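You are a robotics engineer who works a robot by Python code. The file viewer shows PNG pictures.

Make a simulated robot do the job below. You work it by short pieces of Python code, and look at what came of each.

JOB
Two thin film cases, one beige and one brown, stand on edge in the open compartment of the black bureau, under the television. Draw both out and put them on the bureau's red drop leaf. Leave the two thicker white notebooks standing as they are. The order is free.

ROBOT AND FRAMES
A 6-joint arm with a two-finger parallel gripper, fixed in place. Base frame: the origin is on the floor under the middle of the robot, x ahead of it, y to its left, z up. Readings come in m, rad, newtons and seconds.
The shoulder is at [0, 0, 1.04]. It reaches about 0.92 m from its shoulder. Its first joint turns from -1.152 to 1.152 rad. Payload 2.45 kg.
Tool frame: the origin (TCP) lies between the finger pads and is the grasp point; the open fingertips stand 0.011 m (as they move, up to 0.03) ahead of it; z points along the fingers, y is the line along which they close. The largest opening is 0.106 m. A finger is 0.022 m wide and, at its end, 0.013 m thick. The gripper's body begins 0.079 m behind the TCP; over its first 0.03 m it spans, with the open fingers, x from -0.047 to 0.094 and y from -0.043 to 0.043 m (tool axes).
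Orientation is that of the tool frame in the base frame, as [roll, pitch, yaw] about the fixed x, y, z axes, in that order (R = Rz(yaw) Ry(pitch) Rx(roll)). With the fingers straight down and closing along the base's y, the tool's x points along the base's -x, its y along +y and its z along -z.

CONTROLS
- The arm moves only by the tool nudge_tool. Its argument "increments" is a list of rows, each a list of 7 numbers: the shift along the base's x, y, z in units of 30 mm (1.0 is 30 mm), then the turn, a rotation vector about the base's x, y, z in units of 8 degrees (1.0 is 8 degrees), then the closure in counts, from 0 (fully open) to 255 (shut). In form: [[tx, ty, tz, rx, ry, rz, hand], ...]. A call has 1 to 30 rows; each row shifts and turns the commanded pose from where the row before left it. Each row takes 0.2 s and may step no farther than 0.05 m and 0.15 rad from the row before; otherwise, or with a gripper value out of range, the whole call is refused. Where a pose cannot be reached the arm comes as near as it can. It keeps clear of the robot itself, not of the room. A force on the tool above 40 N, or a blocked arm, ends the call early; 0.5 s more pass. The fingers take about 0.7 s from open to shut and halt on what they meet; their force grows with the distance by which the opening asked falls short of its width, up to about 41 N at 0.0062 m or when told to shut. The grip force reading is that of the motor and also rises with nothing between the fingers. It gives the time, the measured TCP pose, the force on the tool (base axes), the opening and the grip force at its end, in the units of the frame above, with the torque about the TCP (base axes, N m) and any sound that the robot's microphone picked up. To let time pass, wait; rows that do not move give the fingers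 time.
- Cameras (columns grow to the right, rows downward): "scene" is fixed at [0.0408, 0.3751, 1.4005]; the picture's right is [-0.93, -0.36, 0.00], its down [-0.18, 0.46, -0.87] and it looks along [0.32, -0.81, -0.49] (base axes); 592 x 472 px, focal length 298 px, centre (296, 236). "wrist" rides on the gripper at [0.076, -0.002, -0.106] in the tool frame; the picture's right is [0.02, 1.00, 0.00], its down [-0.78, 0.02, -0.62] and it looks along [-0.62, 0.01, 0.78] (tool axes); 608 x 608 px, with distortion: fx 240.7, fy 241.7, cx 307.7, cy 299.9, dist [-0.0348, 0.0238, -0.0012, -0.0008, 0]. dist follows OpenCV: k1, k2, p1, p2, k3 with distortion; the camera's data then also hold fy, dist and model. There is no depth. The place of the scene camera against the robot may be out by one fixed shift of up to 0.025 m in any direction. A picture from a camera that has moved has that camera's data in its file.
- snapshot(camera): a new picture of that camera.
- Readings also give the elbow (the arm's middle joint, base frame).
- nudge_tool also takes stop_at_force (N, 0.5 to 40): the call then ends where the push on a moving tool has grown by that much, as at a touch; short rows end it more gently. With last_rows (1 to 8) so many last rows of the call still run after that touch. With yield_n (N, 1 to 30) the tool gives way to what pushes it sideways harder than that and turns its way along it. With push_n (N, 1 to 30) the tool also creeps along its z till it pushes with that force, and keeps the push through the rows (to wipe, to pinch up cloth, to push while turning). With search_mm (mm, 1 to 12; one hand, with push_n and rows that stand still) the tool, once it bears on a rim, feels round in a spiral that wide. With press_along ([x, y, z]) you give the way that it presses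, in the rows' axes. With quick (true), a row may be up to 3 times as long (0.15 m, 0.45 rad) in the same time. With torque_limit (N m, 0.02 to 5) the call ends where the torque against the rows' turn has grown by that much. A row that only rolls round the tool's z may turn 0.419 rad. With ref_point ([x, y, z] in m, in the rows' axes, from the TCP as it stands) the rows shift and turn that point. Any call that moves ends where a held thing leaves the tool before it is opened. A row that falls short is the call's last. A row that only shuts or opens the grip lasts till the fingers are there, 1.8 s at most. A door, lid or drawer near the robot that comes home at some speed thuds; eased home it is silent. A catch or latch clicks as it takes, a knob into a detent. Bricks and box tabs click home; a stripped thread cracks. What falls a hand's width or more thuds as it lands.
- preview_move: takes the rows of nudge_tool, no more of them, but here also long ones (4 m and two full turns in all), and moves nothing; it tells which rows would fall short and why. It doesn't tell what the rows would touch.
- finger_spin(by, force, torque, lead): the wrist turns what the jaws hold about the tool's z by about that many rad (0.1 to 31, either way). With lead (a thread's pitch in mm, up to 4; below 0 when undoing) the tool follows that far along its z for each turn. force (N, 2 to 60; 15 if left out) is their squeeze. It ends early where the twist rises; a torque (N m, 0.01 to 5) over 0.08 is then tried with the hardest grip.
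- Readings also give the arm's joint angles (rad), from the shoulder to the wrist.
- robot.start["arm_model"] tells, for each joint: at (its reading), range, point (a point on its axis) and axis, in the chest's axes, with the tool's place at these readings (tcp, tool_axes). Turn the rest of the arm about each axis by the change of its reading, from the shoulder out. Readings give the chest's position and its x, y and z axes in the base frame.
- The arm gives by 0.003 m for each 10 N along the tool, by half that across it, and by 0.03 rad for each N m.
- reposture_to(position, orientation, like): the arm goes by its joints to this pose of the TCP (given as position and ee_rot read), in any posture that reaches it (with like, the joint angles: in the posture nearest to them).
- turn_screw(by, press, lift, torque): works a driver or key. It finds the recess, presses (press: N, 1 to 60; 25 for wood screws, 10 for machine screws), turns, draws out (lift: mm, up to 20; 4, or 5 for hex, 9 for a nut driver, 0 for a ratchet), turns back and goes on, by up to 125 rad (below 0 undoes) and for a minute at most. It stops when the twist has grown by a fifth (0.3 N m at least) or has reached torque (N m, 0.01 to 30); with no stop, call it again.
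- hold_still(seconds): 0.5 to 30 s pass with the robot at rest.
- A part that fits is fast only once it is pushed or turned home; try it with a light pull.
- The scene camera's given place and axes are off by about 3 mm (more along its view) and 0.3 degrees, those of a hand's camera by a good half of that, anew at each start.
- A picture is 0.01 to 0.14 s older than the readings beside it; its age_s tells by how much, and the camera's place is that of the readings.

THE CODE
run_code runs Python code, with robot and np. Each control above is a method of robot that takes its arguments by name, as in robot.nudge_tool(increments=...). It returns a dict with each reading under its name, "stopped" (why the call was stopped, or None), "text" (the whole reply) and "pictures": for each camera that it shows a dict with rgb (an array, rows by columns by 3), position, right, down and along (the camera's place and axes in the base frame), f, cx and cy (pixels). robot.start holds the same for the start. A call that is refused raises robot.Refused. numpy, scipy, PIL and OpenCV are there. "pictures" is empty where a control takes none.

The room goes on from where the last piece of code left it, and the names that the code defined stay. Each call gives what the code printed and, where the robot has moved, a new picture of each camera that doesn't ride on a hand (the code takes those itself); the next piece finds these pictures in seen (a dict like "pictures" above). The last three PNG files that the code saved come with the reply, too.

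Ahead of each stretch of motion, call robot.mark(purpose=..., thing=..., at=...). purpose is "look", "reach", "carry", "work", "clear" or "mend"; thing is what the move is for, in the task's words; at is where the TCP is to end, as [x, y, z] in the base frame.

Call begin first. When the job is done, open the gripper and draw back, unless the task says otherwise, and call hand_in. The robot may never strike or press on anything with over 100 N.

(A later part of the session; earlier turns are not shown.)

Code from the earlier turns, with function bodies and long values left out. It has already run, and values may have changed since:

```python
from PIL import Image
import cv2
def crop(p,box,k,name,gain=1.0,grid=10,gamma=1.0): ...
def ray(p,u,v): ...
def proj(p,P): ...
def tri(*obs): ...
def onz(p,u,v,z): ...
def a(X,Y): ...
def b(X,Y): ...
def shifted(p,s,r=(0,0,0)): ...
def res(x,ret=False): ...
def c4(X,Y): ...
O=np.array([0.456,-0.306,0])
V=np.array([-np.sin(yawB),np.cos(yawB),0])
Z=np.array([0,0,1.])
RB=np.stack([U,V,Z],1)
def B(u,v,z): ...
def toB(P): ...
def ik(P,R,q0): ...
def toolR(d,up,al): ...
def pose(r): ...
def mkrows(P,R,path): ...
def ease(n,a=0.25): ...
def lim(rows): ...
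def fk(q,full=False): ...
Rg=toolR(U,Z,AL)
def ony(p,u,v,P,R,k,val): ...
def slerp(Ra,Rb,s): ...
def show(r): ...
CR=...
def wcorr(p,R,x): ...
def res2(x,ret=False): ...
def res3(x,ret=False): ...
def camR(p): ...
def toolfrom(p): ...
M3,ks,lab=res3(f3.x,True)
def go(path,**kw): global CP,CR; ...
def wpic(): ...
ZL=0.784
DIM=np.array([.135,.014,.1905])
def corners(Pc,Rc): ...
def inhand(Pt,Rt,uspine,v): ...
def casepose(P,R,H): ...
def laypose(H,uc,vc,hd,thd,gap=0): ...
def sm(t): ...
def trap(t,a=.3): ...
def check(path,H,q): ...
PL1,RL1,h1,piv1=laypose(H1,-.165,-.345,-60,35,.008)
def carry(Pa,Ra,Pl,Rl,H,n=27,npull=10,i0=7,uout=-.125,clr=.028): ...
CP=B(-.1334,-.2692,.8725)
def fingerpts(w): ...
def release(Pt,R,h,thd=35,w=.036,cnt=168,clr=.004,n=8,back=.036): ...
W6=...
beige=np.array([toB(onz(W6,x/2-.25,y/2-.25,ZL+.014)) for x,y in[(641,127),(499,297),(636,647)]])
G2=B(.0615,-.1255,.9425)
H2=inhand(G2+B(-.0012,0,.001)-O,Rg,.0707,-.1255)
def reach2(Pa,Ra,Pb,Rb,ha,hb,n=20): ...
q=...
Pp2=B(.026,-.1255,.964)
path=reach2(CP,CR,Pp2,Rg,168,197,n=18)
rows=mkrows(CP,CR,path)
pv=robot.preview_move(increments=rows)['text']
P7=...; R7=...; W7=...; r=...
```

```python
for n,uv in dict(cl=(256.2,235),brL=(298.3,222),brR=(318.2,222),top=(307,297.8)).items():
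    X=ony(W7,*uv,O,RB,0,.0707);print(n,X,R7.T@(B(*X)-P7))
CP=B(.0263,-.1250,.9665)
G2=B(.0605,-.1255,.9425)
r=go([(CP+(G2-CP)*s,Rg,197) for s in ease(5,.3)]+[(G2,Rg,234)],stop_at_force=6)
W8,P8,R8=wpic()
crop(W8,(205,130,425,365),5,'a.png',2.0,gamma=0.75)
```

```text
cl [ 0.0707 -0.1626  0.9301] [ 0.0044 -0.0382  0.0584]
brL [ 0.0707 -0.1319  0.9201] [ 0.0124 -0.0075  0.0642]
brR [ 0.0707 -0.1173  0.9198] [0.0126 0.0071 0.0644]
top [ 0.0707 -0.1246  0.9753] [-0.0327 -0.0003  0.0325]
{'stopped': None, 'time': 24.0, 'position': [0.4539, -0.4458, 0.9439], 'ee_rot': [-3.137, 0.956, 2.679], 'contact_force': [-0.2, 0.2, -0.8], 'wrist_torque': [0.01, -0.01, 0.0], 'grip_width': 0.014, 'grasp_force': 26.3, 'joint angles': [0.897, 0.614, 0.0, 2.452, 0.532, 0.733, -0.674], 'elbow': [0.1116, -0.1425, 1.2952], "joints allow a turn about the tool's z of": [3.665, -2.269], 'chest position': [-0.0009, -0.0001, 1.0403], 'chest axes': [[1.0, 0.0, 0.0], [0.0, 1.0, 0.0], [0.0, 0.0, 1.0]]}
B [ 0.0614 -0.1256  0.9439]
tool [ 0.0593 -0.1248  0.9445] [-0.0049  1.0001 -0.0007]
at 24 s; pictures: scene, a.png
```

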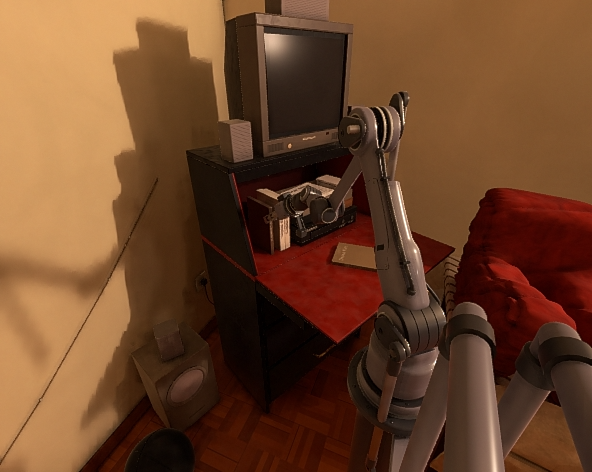

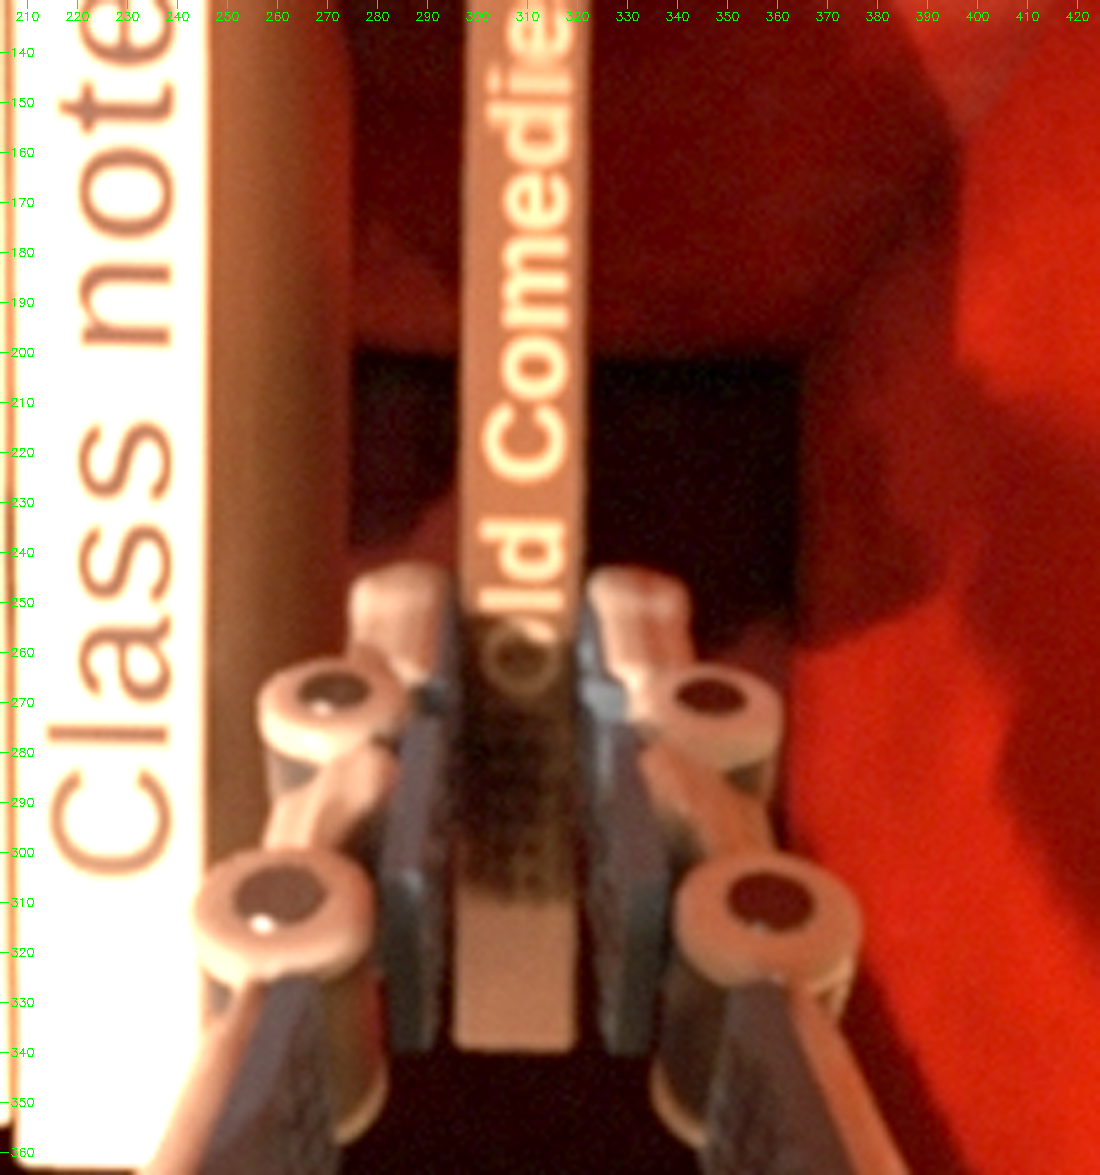

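```python
H2=inhand(B(.0595,-.125,.944),Rg,.0707,-.125)
PL2,RL2,h2,piv2=laypose(H2,-.16,-.152,-60,35,.003)
path=carry(CP,CR,PL2,RL2,H2,n=26,npull=9,i0=6.5,uout=-.112)
check(path,H2,np.array(r['joint angles']))
rows=mkrows(CP,CR,path);pv=robot.preview_move(increments=rows)['text'];print(lim(rows),pv)
def dense(H,p,R):
    Pc,Rc=casepose(p,R,H);g=np.linspace(-1,1,15)
    return toB(np.array([Pc+Rc@(DIM/2*[i,j,k]) for i in g for j in(-1,1) for k in g]))
def bd(c,lo,hi):return np.linalg.norm(np.maximum(0,np.maximum(np.array(lo)-c,c-np.array(hi))),axis=1).min()
print('notebooks',min(bd(dense(H2,p,R),(.068,-.21,.78),(.22,-.162,.99)) for p,R,_ in path))
print('stack',min(bd(dense(H2,p,R),(.03,-.6,.78),(.3,-.235,1.0)) for p,R,_ in path))
print('wall',min(bd(dense(H2,p,R),(0,-.014,.78),(.3,.002,1.15)) for p,R,_ in path))
```

```text
[ 0.056 -0.126  0.948] umax 0.202 zmin 0.004 v -0.133..-0.119 cam [-0.09 -0.13  0.93] [ 0.9   0.59  2.45  0.54  0.73 -0.68]
[ 0.043 -0.125  0.952] umax 0.189 zmin 0.008 v -0.133..-0.119 cam [-0.11 -0.13  0.93] [ 0.91  0.56  2.46  0.55  0.74 -0.69]
[ 0.021 -0.125  0.955] umax 0.167 zmin 0.011 v -0.133..-0.118 cam [-0.13 -0.13  0.93] [ 0.94  0.51  2.49  0.57  0.75 -0.72]
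[-0.01  -0.126  0.959] umax 0.136 zmin 0.015 v -0.133..-0.118 cam [-0.16 -0.13  0.94] [ 0.97  0.44  2.52  0.6   0.77 -0.76]
[-0.042 -0.126  0.962] umax 0.104 zmin 0.018 v -0.133..-0.118 cam [-0.19 -0.13  0.94] [ 1.01  0.37  2.55  0.63  0.79 -0.81]
[-0.072 -0.126  0.966] umax 0.074 zmin 0.022 v -0.133..-0.119 cam [-0.22 -0.13  0.94] [ 1.06  0.3   2.57  0.67  0.82 -0.86]
[-0.094 -0.125  0.969] umax 0.052 zmin 0.025 v -0.133..-0.118 cam [-0.24 -0.13  0.95] [ 1.09  0.24  2.58  0.69  0.84 -0.89]
[-0.108 -0.125  0.974] umax 0.039 zmin 0.027 v -0.135..-0.117 cam [-0.26 -0.12  0.95] [ 1.1   0.19  2.56  0.67  0.85 -0.9 ]
[-0.113 -0.123  0.979] umax 0.035 zmin 0.028 v -0.140..-0.115 cam [-0.26 -0.12  0.96] [ 1.09  0.13  2.5   0.6   0.84 -0.86]
[-0.113 -0.121  0.986] umax 0.035 zmin 0.028 v -0.148..-0.112 cam [-0.27 -0.12  0.98] [ 1.04  0.08  2.44  0.49  0.83 -0.79]
[-0.114 -0.119  0.993] umax 0.035 zmin 0.028 v -0.158..-0.108 cam [-0.27 -0.11  0.99] [ 0.99  0.03  2.36  0.33  0.82 -0.68]
[-0.115 -0.116  0.999] umax 0.034 zmin 0.028 v -0.170..-0.103 cam [-0.27 -0.11  1.01] [ 0.92 -0.01  2.28  0.14  0.83 -0.54]
[-0.116 -0.112  1.003] umax 0.032 zmin 0.028 v -0.183..-0.099 cam [-0.27 -0.1   1.03] [ 0.85 -0.03  2.23 -0.05  0.87 -0.41]
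[-0.118 -0.109  1.004] umax 0.029 zmin 0.028 v -0.195..-0.095 cam [-0.26 -0.09  1.04] [ 0.78 -0.02  2.2  -0.21  0.93 -0.3 ]
[-0.119 -0.106  1.003] umax 0.024 zmin 0.028 v -0.207..-0.091 cam [-0.26 -0.08  1.05] [ 0.71  0.01  2.2  -0.35  1.01 -0.22]
[-0.12  -0.102  1.   ] umax 0.019 zmin 0.028 v -0.218..-0.087 cam [-0.26 -0.07  1.05] [ 0.65  0.05  2.21 -0.47  1.11 -0.16]
[-0.121 -0.099  0.994] umax 0.013 zmin 0.028 v -0.228..-0.083 cam [-0.25 -0.06  1.06] [ 0.59  0.11  2.24 -0.57  1.2  -0.12]
[-0.122 -0.096  0.985] umax 0.007 zmin 0.028 v -0.237..-0.080 cam [-0.25 -0.05  1.05] [ 0.54  0.19  2.29 -0.66  1.31 -0.1 ]
[-0.123 -0.093  0.975] umax -0.000 zmin 0.028 v -0.246..-0.077 cam [-0.24 -0.04  1.05] [ 0.49  0.27  2.34 -0.73  1.41 -0.09]
[-0.124 -0.089  0.96 ] umax -0.008 zmin 0.027 v -0.252..-0.075 cam [-0.24 -0.02  1.04] [ 0.45  0.37  2.41 -0.81  1.51 -0.1 ]
[-0.125 -0.086  0.942] umax -0.016 zmin 0.023 v -0.258..-0.072 cam [-0.23 -0.01  1.03] [ 0.42  0.49  2.49 -0.88  1.61 -0.13]
[-0.126 -0.083  0.922] umax -0.025 zmin 0.018 v -0.262..-0.070 cam [-0.22 -0.    1.01] [ 0.39  0.61  2.57 -0.94  1.69 -0.16]
[-0.127 -0.081  0.904] umax -0.031 zmin 0.013 v -0.264..-0.069 cam [-0.22  0.01  0.99] [ 0.37  0.71  2.63 -0.99  1.76 -0.19]
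[-0.128 -0.079  0.889] umax -0.036 zmin 0.008 v -0.265..-0.068 cam [-0.21  0.01  0.98] [ 0.36  0.79  2.67 -1.03  1.8  -0.22]
[-0.128 -0.078  0.88 ] umax -0.039 zmin 0.004 v -0.265..-0.067 cam [-0.21  0.02  0.97] [ 0.36  0.84  2.7  -1.05  1.82 -0.23]
[-0.128 -0.078  0.877] umax -0.040 zmin 0.003 v -0.265..-0.067 cam [-0.21  0.02  0.96] [ 0.36  0.86  2.71 -1.06  1.83 -0.24]
(np.float64(0.03217174664563245), np.float64(0.11060920236811689)) every row is in reach
notebooks 0.029499999999999915
stack 0.07810917021795946
wall 0.09788083340127696
at 24 s; pictures: scene
```

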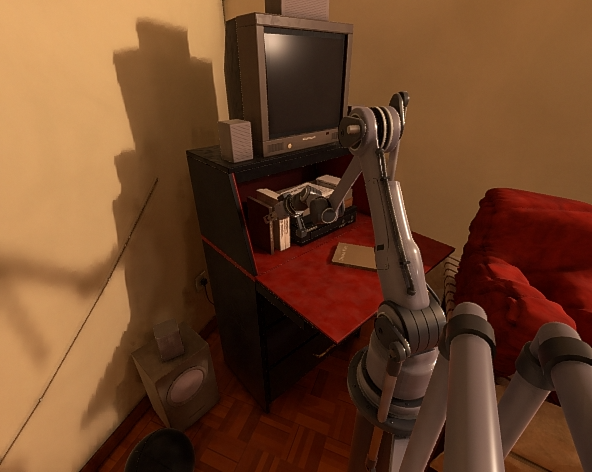

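```python
path=carry(CP,CR,PL2,RL2,H2,n=26,npull=9,i0=6.5,uout=-.107)
rows=mkrows(CP,CR,path);pv=robot.preview_move(increments=rows)['text'];print(lim(rows),pv)
cl=min(bd(dense(H2,p,R),(.068,-.21,.78),(.22,-.162,.99)) for p,R,_ in path);print(cl)
if pv.startswith('every') and cl>.02:
    robot.mark(purpose='carry',thing='brown film case',at=[float(x) for x in PL2-Z*.004])
    r=go(path)
    if r['stopped'] is None and r['grip_width']>.012:
        W9,P9,R9=wpic();low=corners(*casepose(P9,R9,H2))[:,2].min();print('low',low)
        dz=low-.7835
        if 0<dz<.012:
            n=max(2,int(np.ceil(dz/.002)));start=CP.copy()
            r=go([(start-Z*dz*i/n,CR,234) for i in range(1,n+1)],stop_at_force=2)
        W9,P9,R9=wpic();print(toB(corners(*casepose(P9,R9,H2))))
        Image.fromarray(W9['rgb']).resize((1216,1216),Image.LANCZOS).save('w.png')
```

```text
(np.float64(0.031252555774692097), np.float64(0.11060920236811689)) every row is in reach
0.029499999999999887
{'stopped': None, 'time': 29.7, 'position': [0.3059, -0.3179, 0.8764], 'ee_rot': [-2.089, -0.337, 2.673], 'contact_force': [-0.6, 0.2, -0.9], 'wrist_torque': [0.05, -0.01, 0.01], 'grip_width': 0.014, 'grasp_force': 25.8, 'joint angles': [0.356, 0.859, 0.0, 2.71, -1.066, 1.834, -0.241], 'elbow': [0.2225, -0.0841, 1.2449], "joints allow a turn about the tool's z of": [3.142, -2.618], 'chest position': [-0.0009, -0.0001, 1.0403], 'chest axes': [[1.0, 0.0, 0.0], [0.0, 1.0, 0.0], [0.0, 0.0, 1.0]]}
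B [-0.1285 -0.0785  0.8764]
tool [-0.1279 -0.0779  0.8781] [-0.0015  0.4957 -0.8685]
low 0.7886856426798936
{'stopped': "stopped in row 3: the force on the tool changed by as much as was asked; the commanded pose now lies on the row's line, as far along as the tool got", 'time': 30.9, 'position': [0.3067, -0.3166, 0.8737], 'ee_rot': [-2.086, -0.334, 2.673], 'contact_force': [0.7, 0.9, -0.5], 'wrist_torque': [-0.03, -0.09, 0.03], 'grip_width': 0.014, 'grasp_force': 26.3, 'joint angles': [0.354, 0.869, 0.0, 2.719, -1.066, 1.834, -0.239], 'elbow': [0.2238, -0.0853, 1.2399], "joints allow a turn about the tool's z of": [3.142, -2.618], 'chest position': [-0.0009, -0.0001, 1.0403], 'chest axes': [[1.0, 0.0, 0.0], [0.0, 1.0, 0.0], [0.0, 0.0, 1.0]], 'stopped in row 3': "the force on the tool changed by as much as was asked; the commanded pose now lies on the row's line, as far along as the tool got"}
B [-0.1283 -0.077   0.8737]
tool [-0.1278 -0.0777  0.873 ] [-0.0034  0.4937 -0.8697]
[[-0.2596 -0.1694  0.8725]
 [-0.0948 -0.0738  0.8723]
 [-0.2636 -0.1625  0.8611]
 [-0.0988 -0.0669  0.8608]
 [-0.2041 -0.2653  0.7954]
 [-0.0393 -0.1697  0.7951]
 [-0.2082 -0.2584  0.7839]
 [-0.0434 -0.1628  0.7836]]
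at 31 s; pictures: scene, w.png
```

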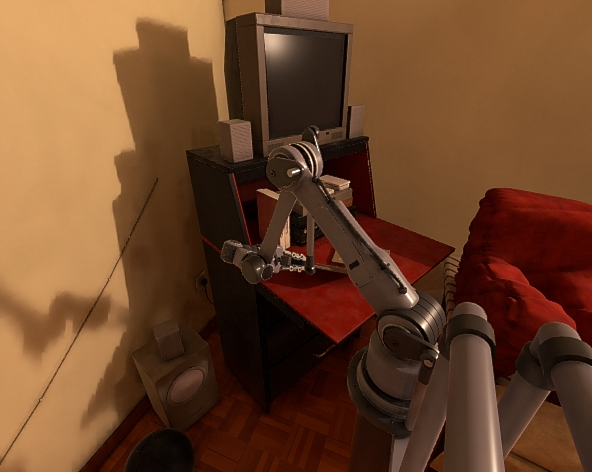

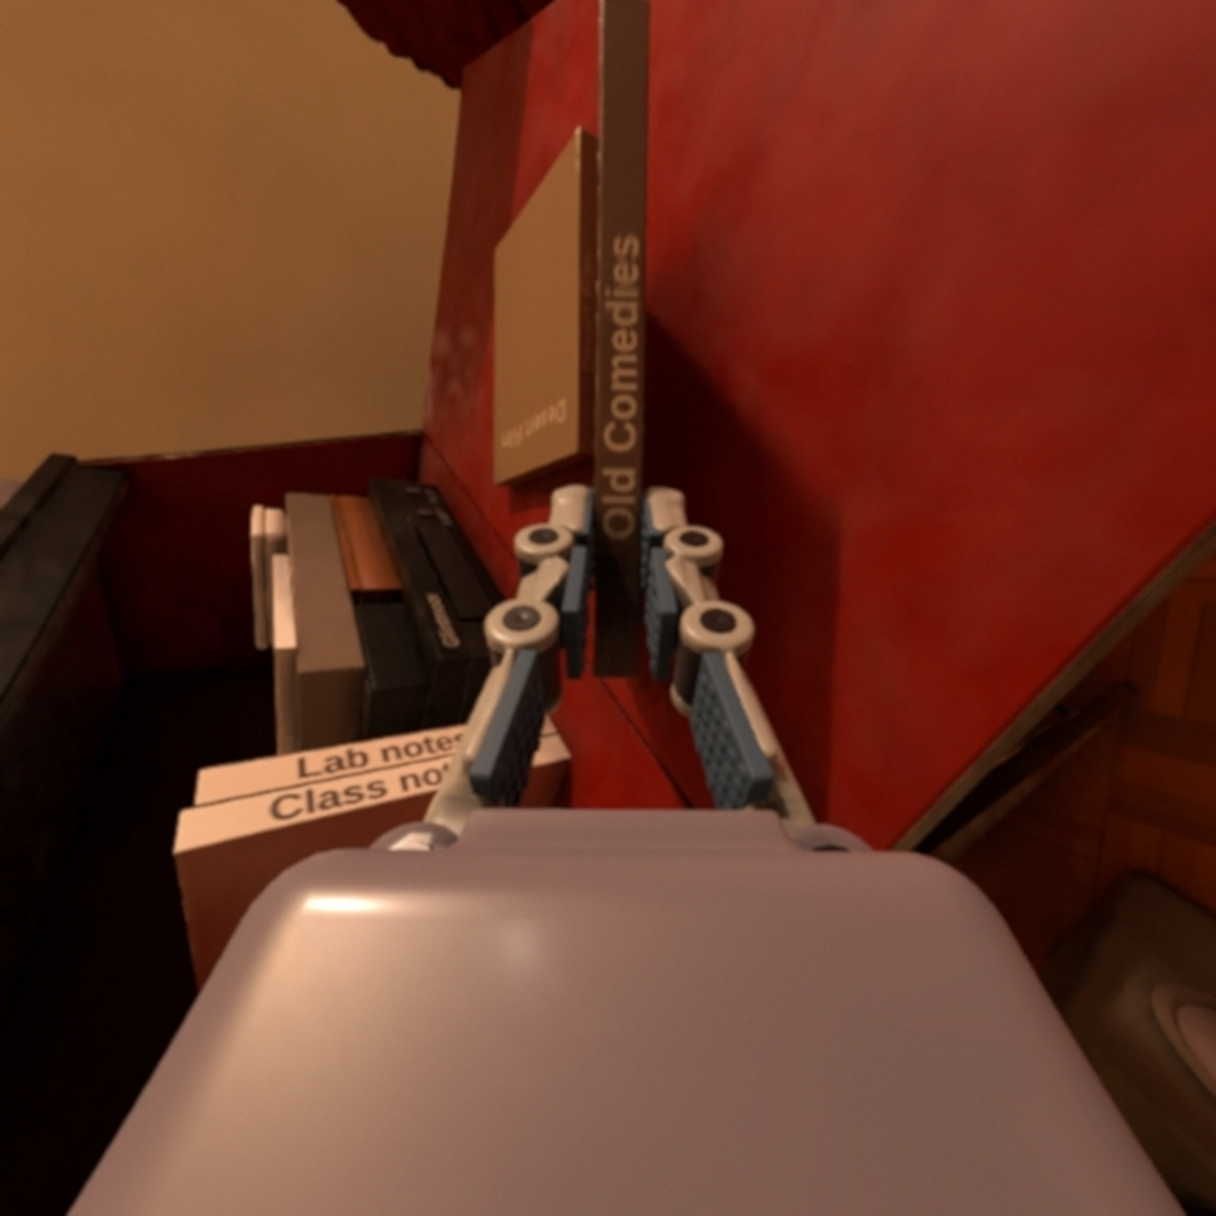

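```python
pb=toB(CP);CP=B(pb[0],pb[1],.8725)
path=release(CP,CR,h2)
rows=mkrows(CP,CR,path);pv=robot.preview_move(increments=rows)['text'];print(lim(rows),pv)
if pv.startswith('every'):
    robot.mark(purpose='carry',thing='brown film case',at=[float(x) for x in path[8][0]])
    r=go(path)
    W10,P10,R10=wpic()
    Image.fromarray(W10['rgb']).resize((1216,1216),Image.LANCZOS).save('w.png')
```

```text
end angle 11.228070175438596
(np.float64(0.013263157894736857), np.float64(0.0)) every row is in reach
{'stopped': None, 'time': 34.1, 'position': [0.3029, -0.264, 0.8299], 'ee_rot': [-2.086, -0.334, 2.673], 'contact_force': [-0.4, -1.1, -0.3], 'wrist_torque': [-0.01, -0.02, 0.0], 'grip_width': 0.0364, 'grasp_force': 0.1, 'joint angles': [0.244, 0.979, 0.0, 2.866, -1.051, 1.929, -0.183], 'elbow': [0.2542, -0.0666, 1.2138], "joints allow a turn about the tool's z of": [3.142, -2.793], 'chest position': [-0.0009, -0.0001, 1.0403], 'chest axes': [[1.0, 0.0, 0.0], [0.0, 1.0, 0.0], [0.0, 0.0, 1.0]]}
B [-0.1555 -0.0318  0.8299]
tool [-0.1548 -0.0327  0.8309] [-0.0042  0.4919 -0.8706]
at 34 s; pictures: scene, w.png
```

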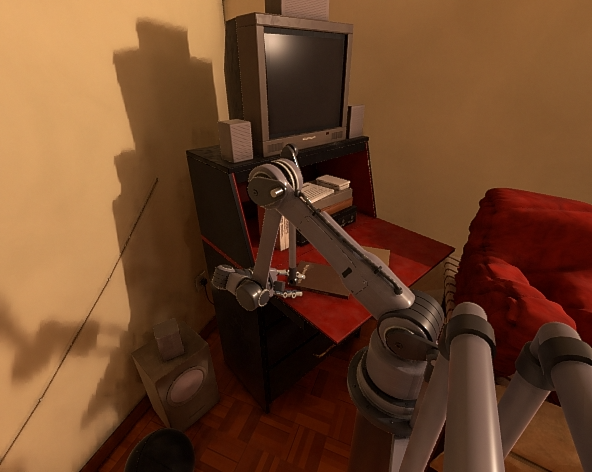

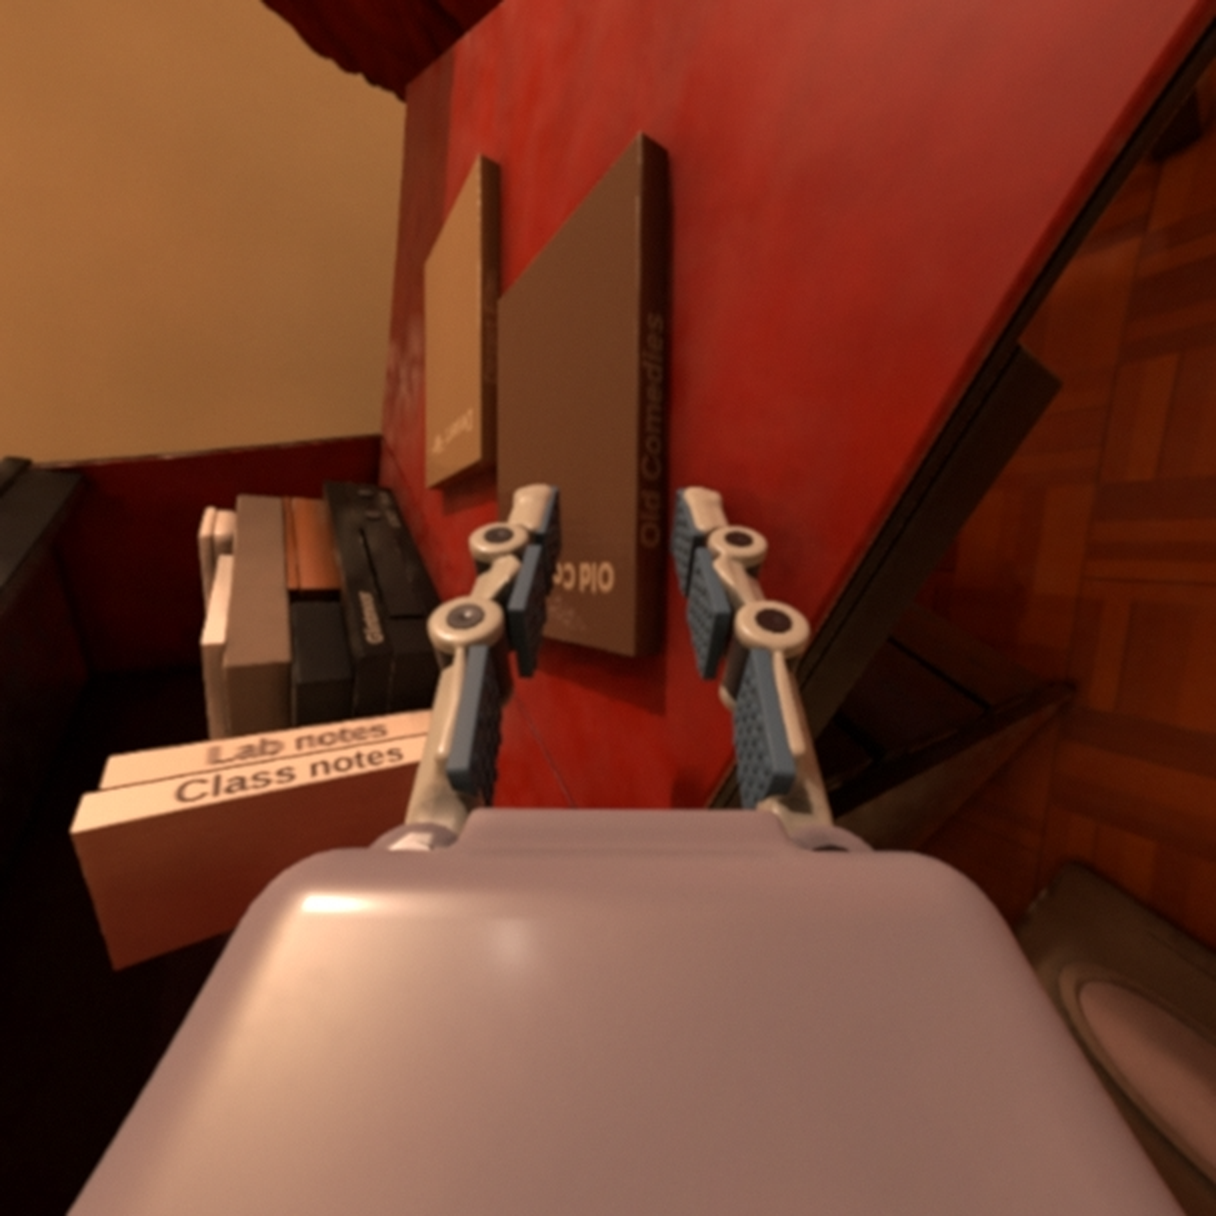

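```python
Pe=CP+Z*.18+V*.01
path=[(CP+(Pe-CP)*s,CR,round(168*(1-sm((s-.2)/.6)))) for s in ease(8,.3)]
rows=mkrows(CP,CR,path);pv=robot.preview_move(increments=rows)['text'];print(lim(rows),pv)
if pv.startswith('every'):
    robot.mark(purpose='clear',thing='brown film case',at=[float(x) for x in Pe])
    r=go(path)
    W11,P11,R11=wpic()
    print('brown',np.array([toB(onz(W10,x/2-.25,y/2-.25,ZL+.014)) for x,y in[(642,133),(499,300),(635,656)]]))
    im=cv2.resize(W11['rgb'],None,fx=2,fy=2,interpolation=cv2.INTER_CUBIC)
    for k in('lab_br','lab_tr','class_bl','class_tl'):
        u_,v_=proj(W11,M3[k])[0];cv2.circle(im,(int(2*u_+.5),int(2*v_+.5)),4,(0,255,0),1)
    Image.fromarray(im).save('w.png')
    Sf=robot.snapshot(camera='scene')['pictures']['scene'];crop(Sf,(170,100,480,370),4,'a.png',1.5,gamma=0.75,grid=20)
```

```text
(np.float64(0.03181368772468235), np.float64(0.0)) every row is in reach
{'stopped': None, 'time': 36.0, 'position': [0.3085, -0.2572, 1.0128], 'ee_rot': [-2.093, -0.341, 2.672], 'contact_force': [0.1, 0.3, 0.4], 'wrist_torque': [-0.01, -0.01, -0.01], 'grip_width': 0.106, 'grasp_force': 0.2, 'joint angles': [0.227, 0.454, 0.0, 2.349, -1.04, 1.95, -0.175], 'elbow': [0.1329, -0.0314, 1.3211], "joints allow a turn about the tool's z of": [3.142, -2.793], 'chest position': [-0.0009, -0.0001, 1.0403], 'chest axes': [[1.0, 0.0, 0.0], [0.0, 1.0, 0.0], [0.0, 0.0, 1.0]]}
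B [-0.1536 -0.0232  1.0128]
tool [-0.1547 -0.0228  1.0123] [-0.0012  0.4976 -0.8674]
brown [[-0.2734 -0.1421  0.798 ]
 [-0.2065 -0.2591  0.798 ]
 [-0.1113 -0.0465  0.798 ]]
at 36 s; pictures: scene, w.png, a.png
```

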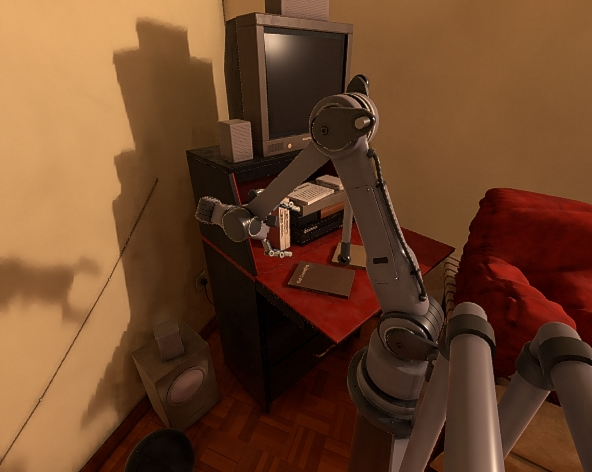

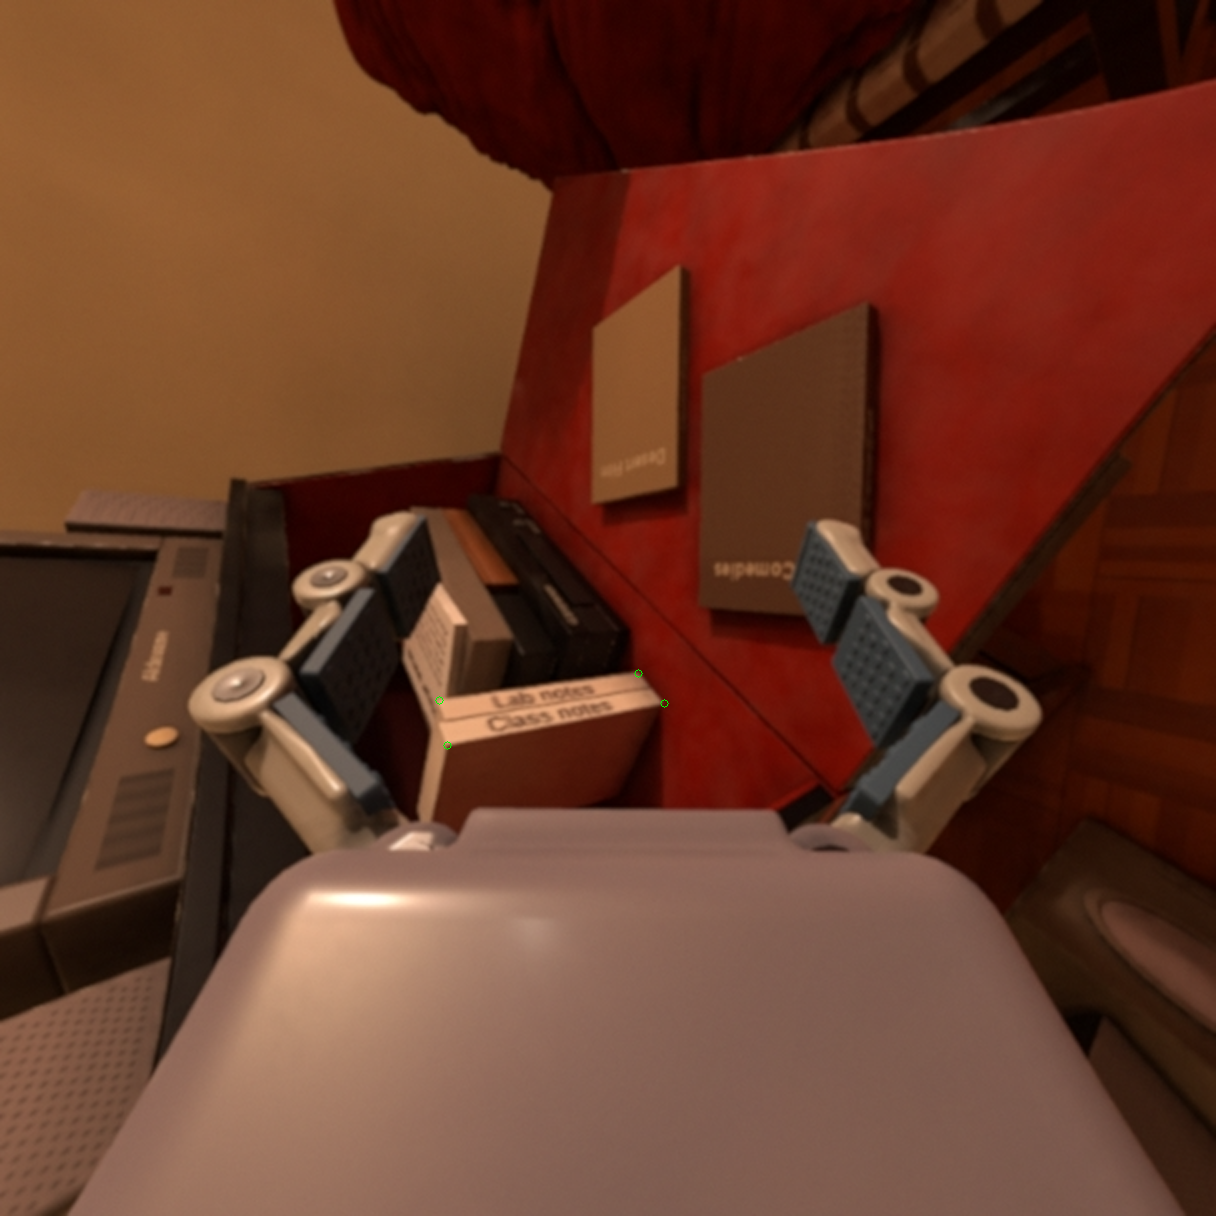

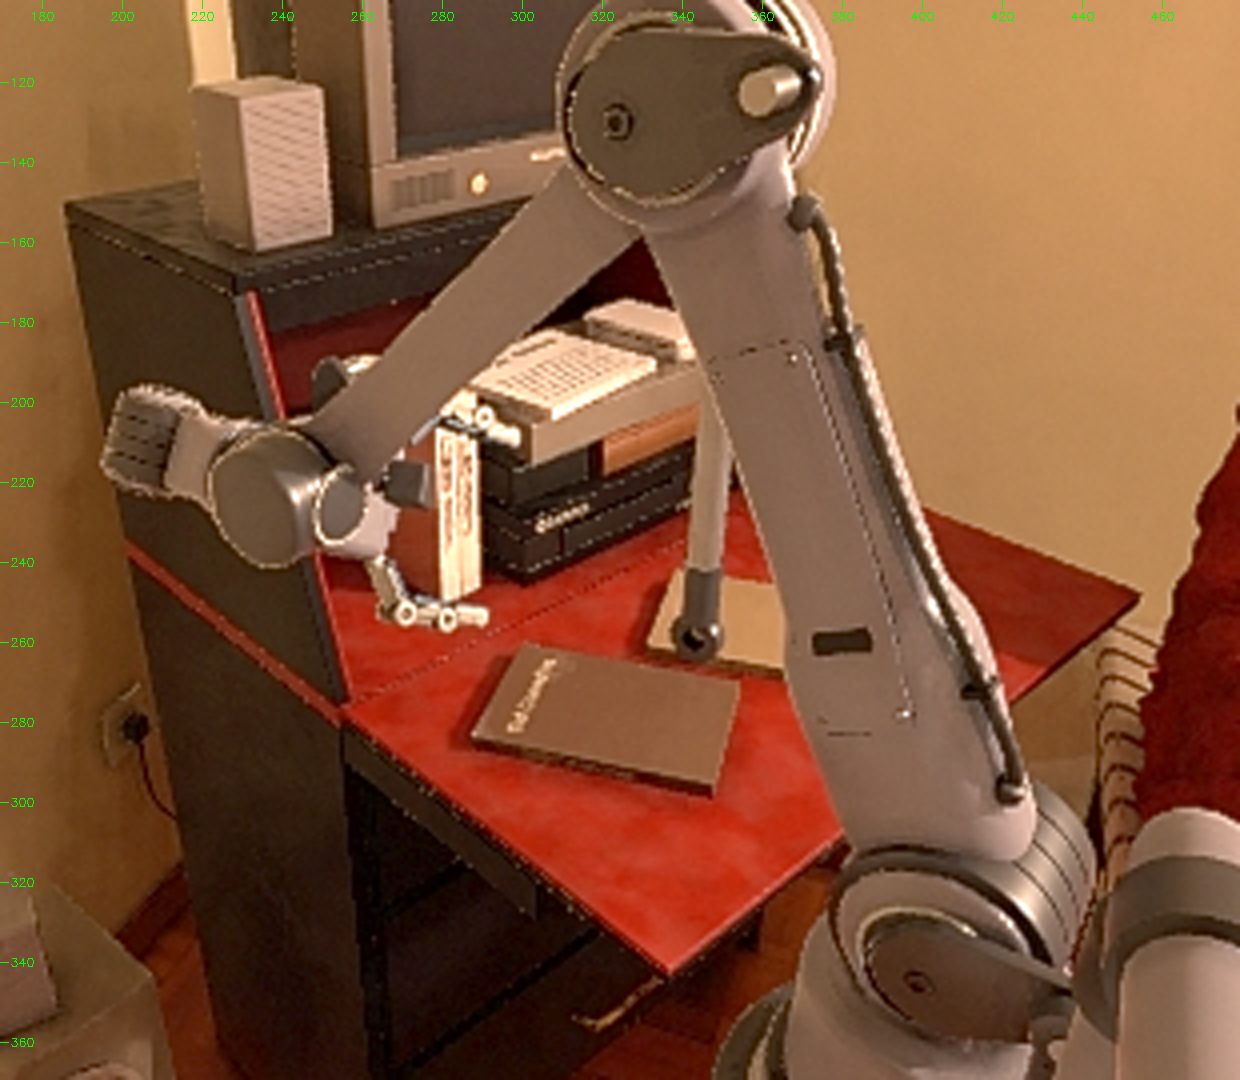

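Request:
hand_in()

```text
Handed in.
```

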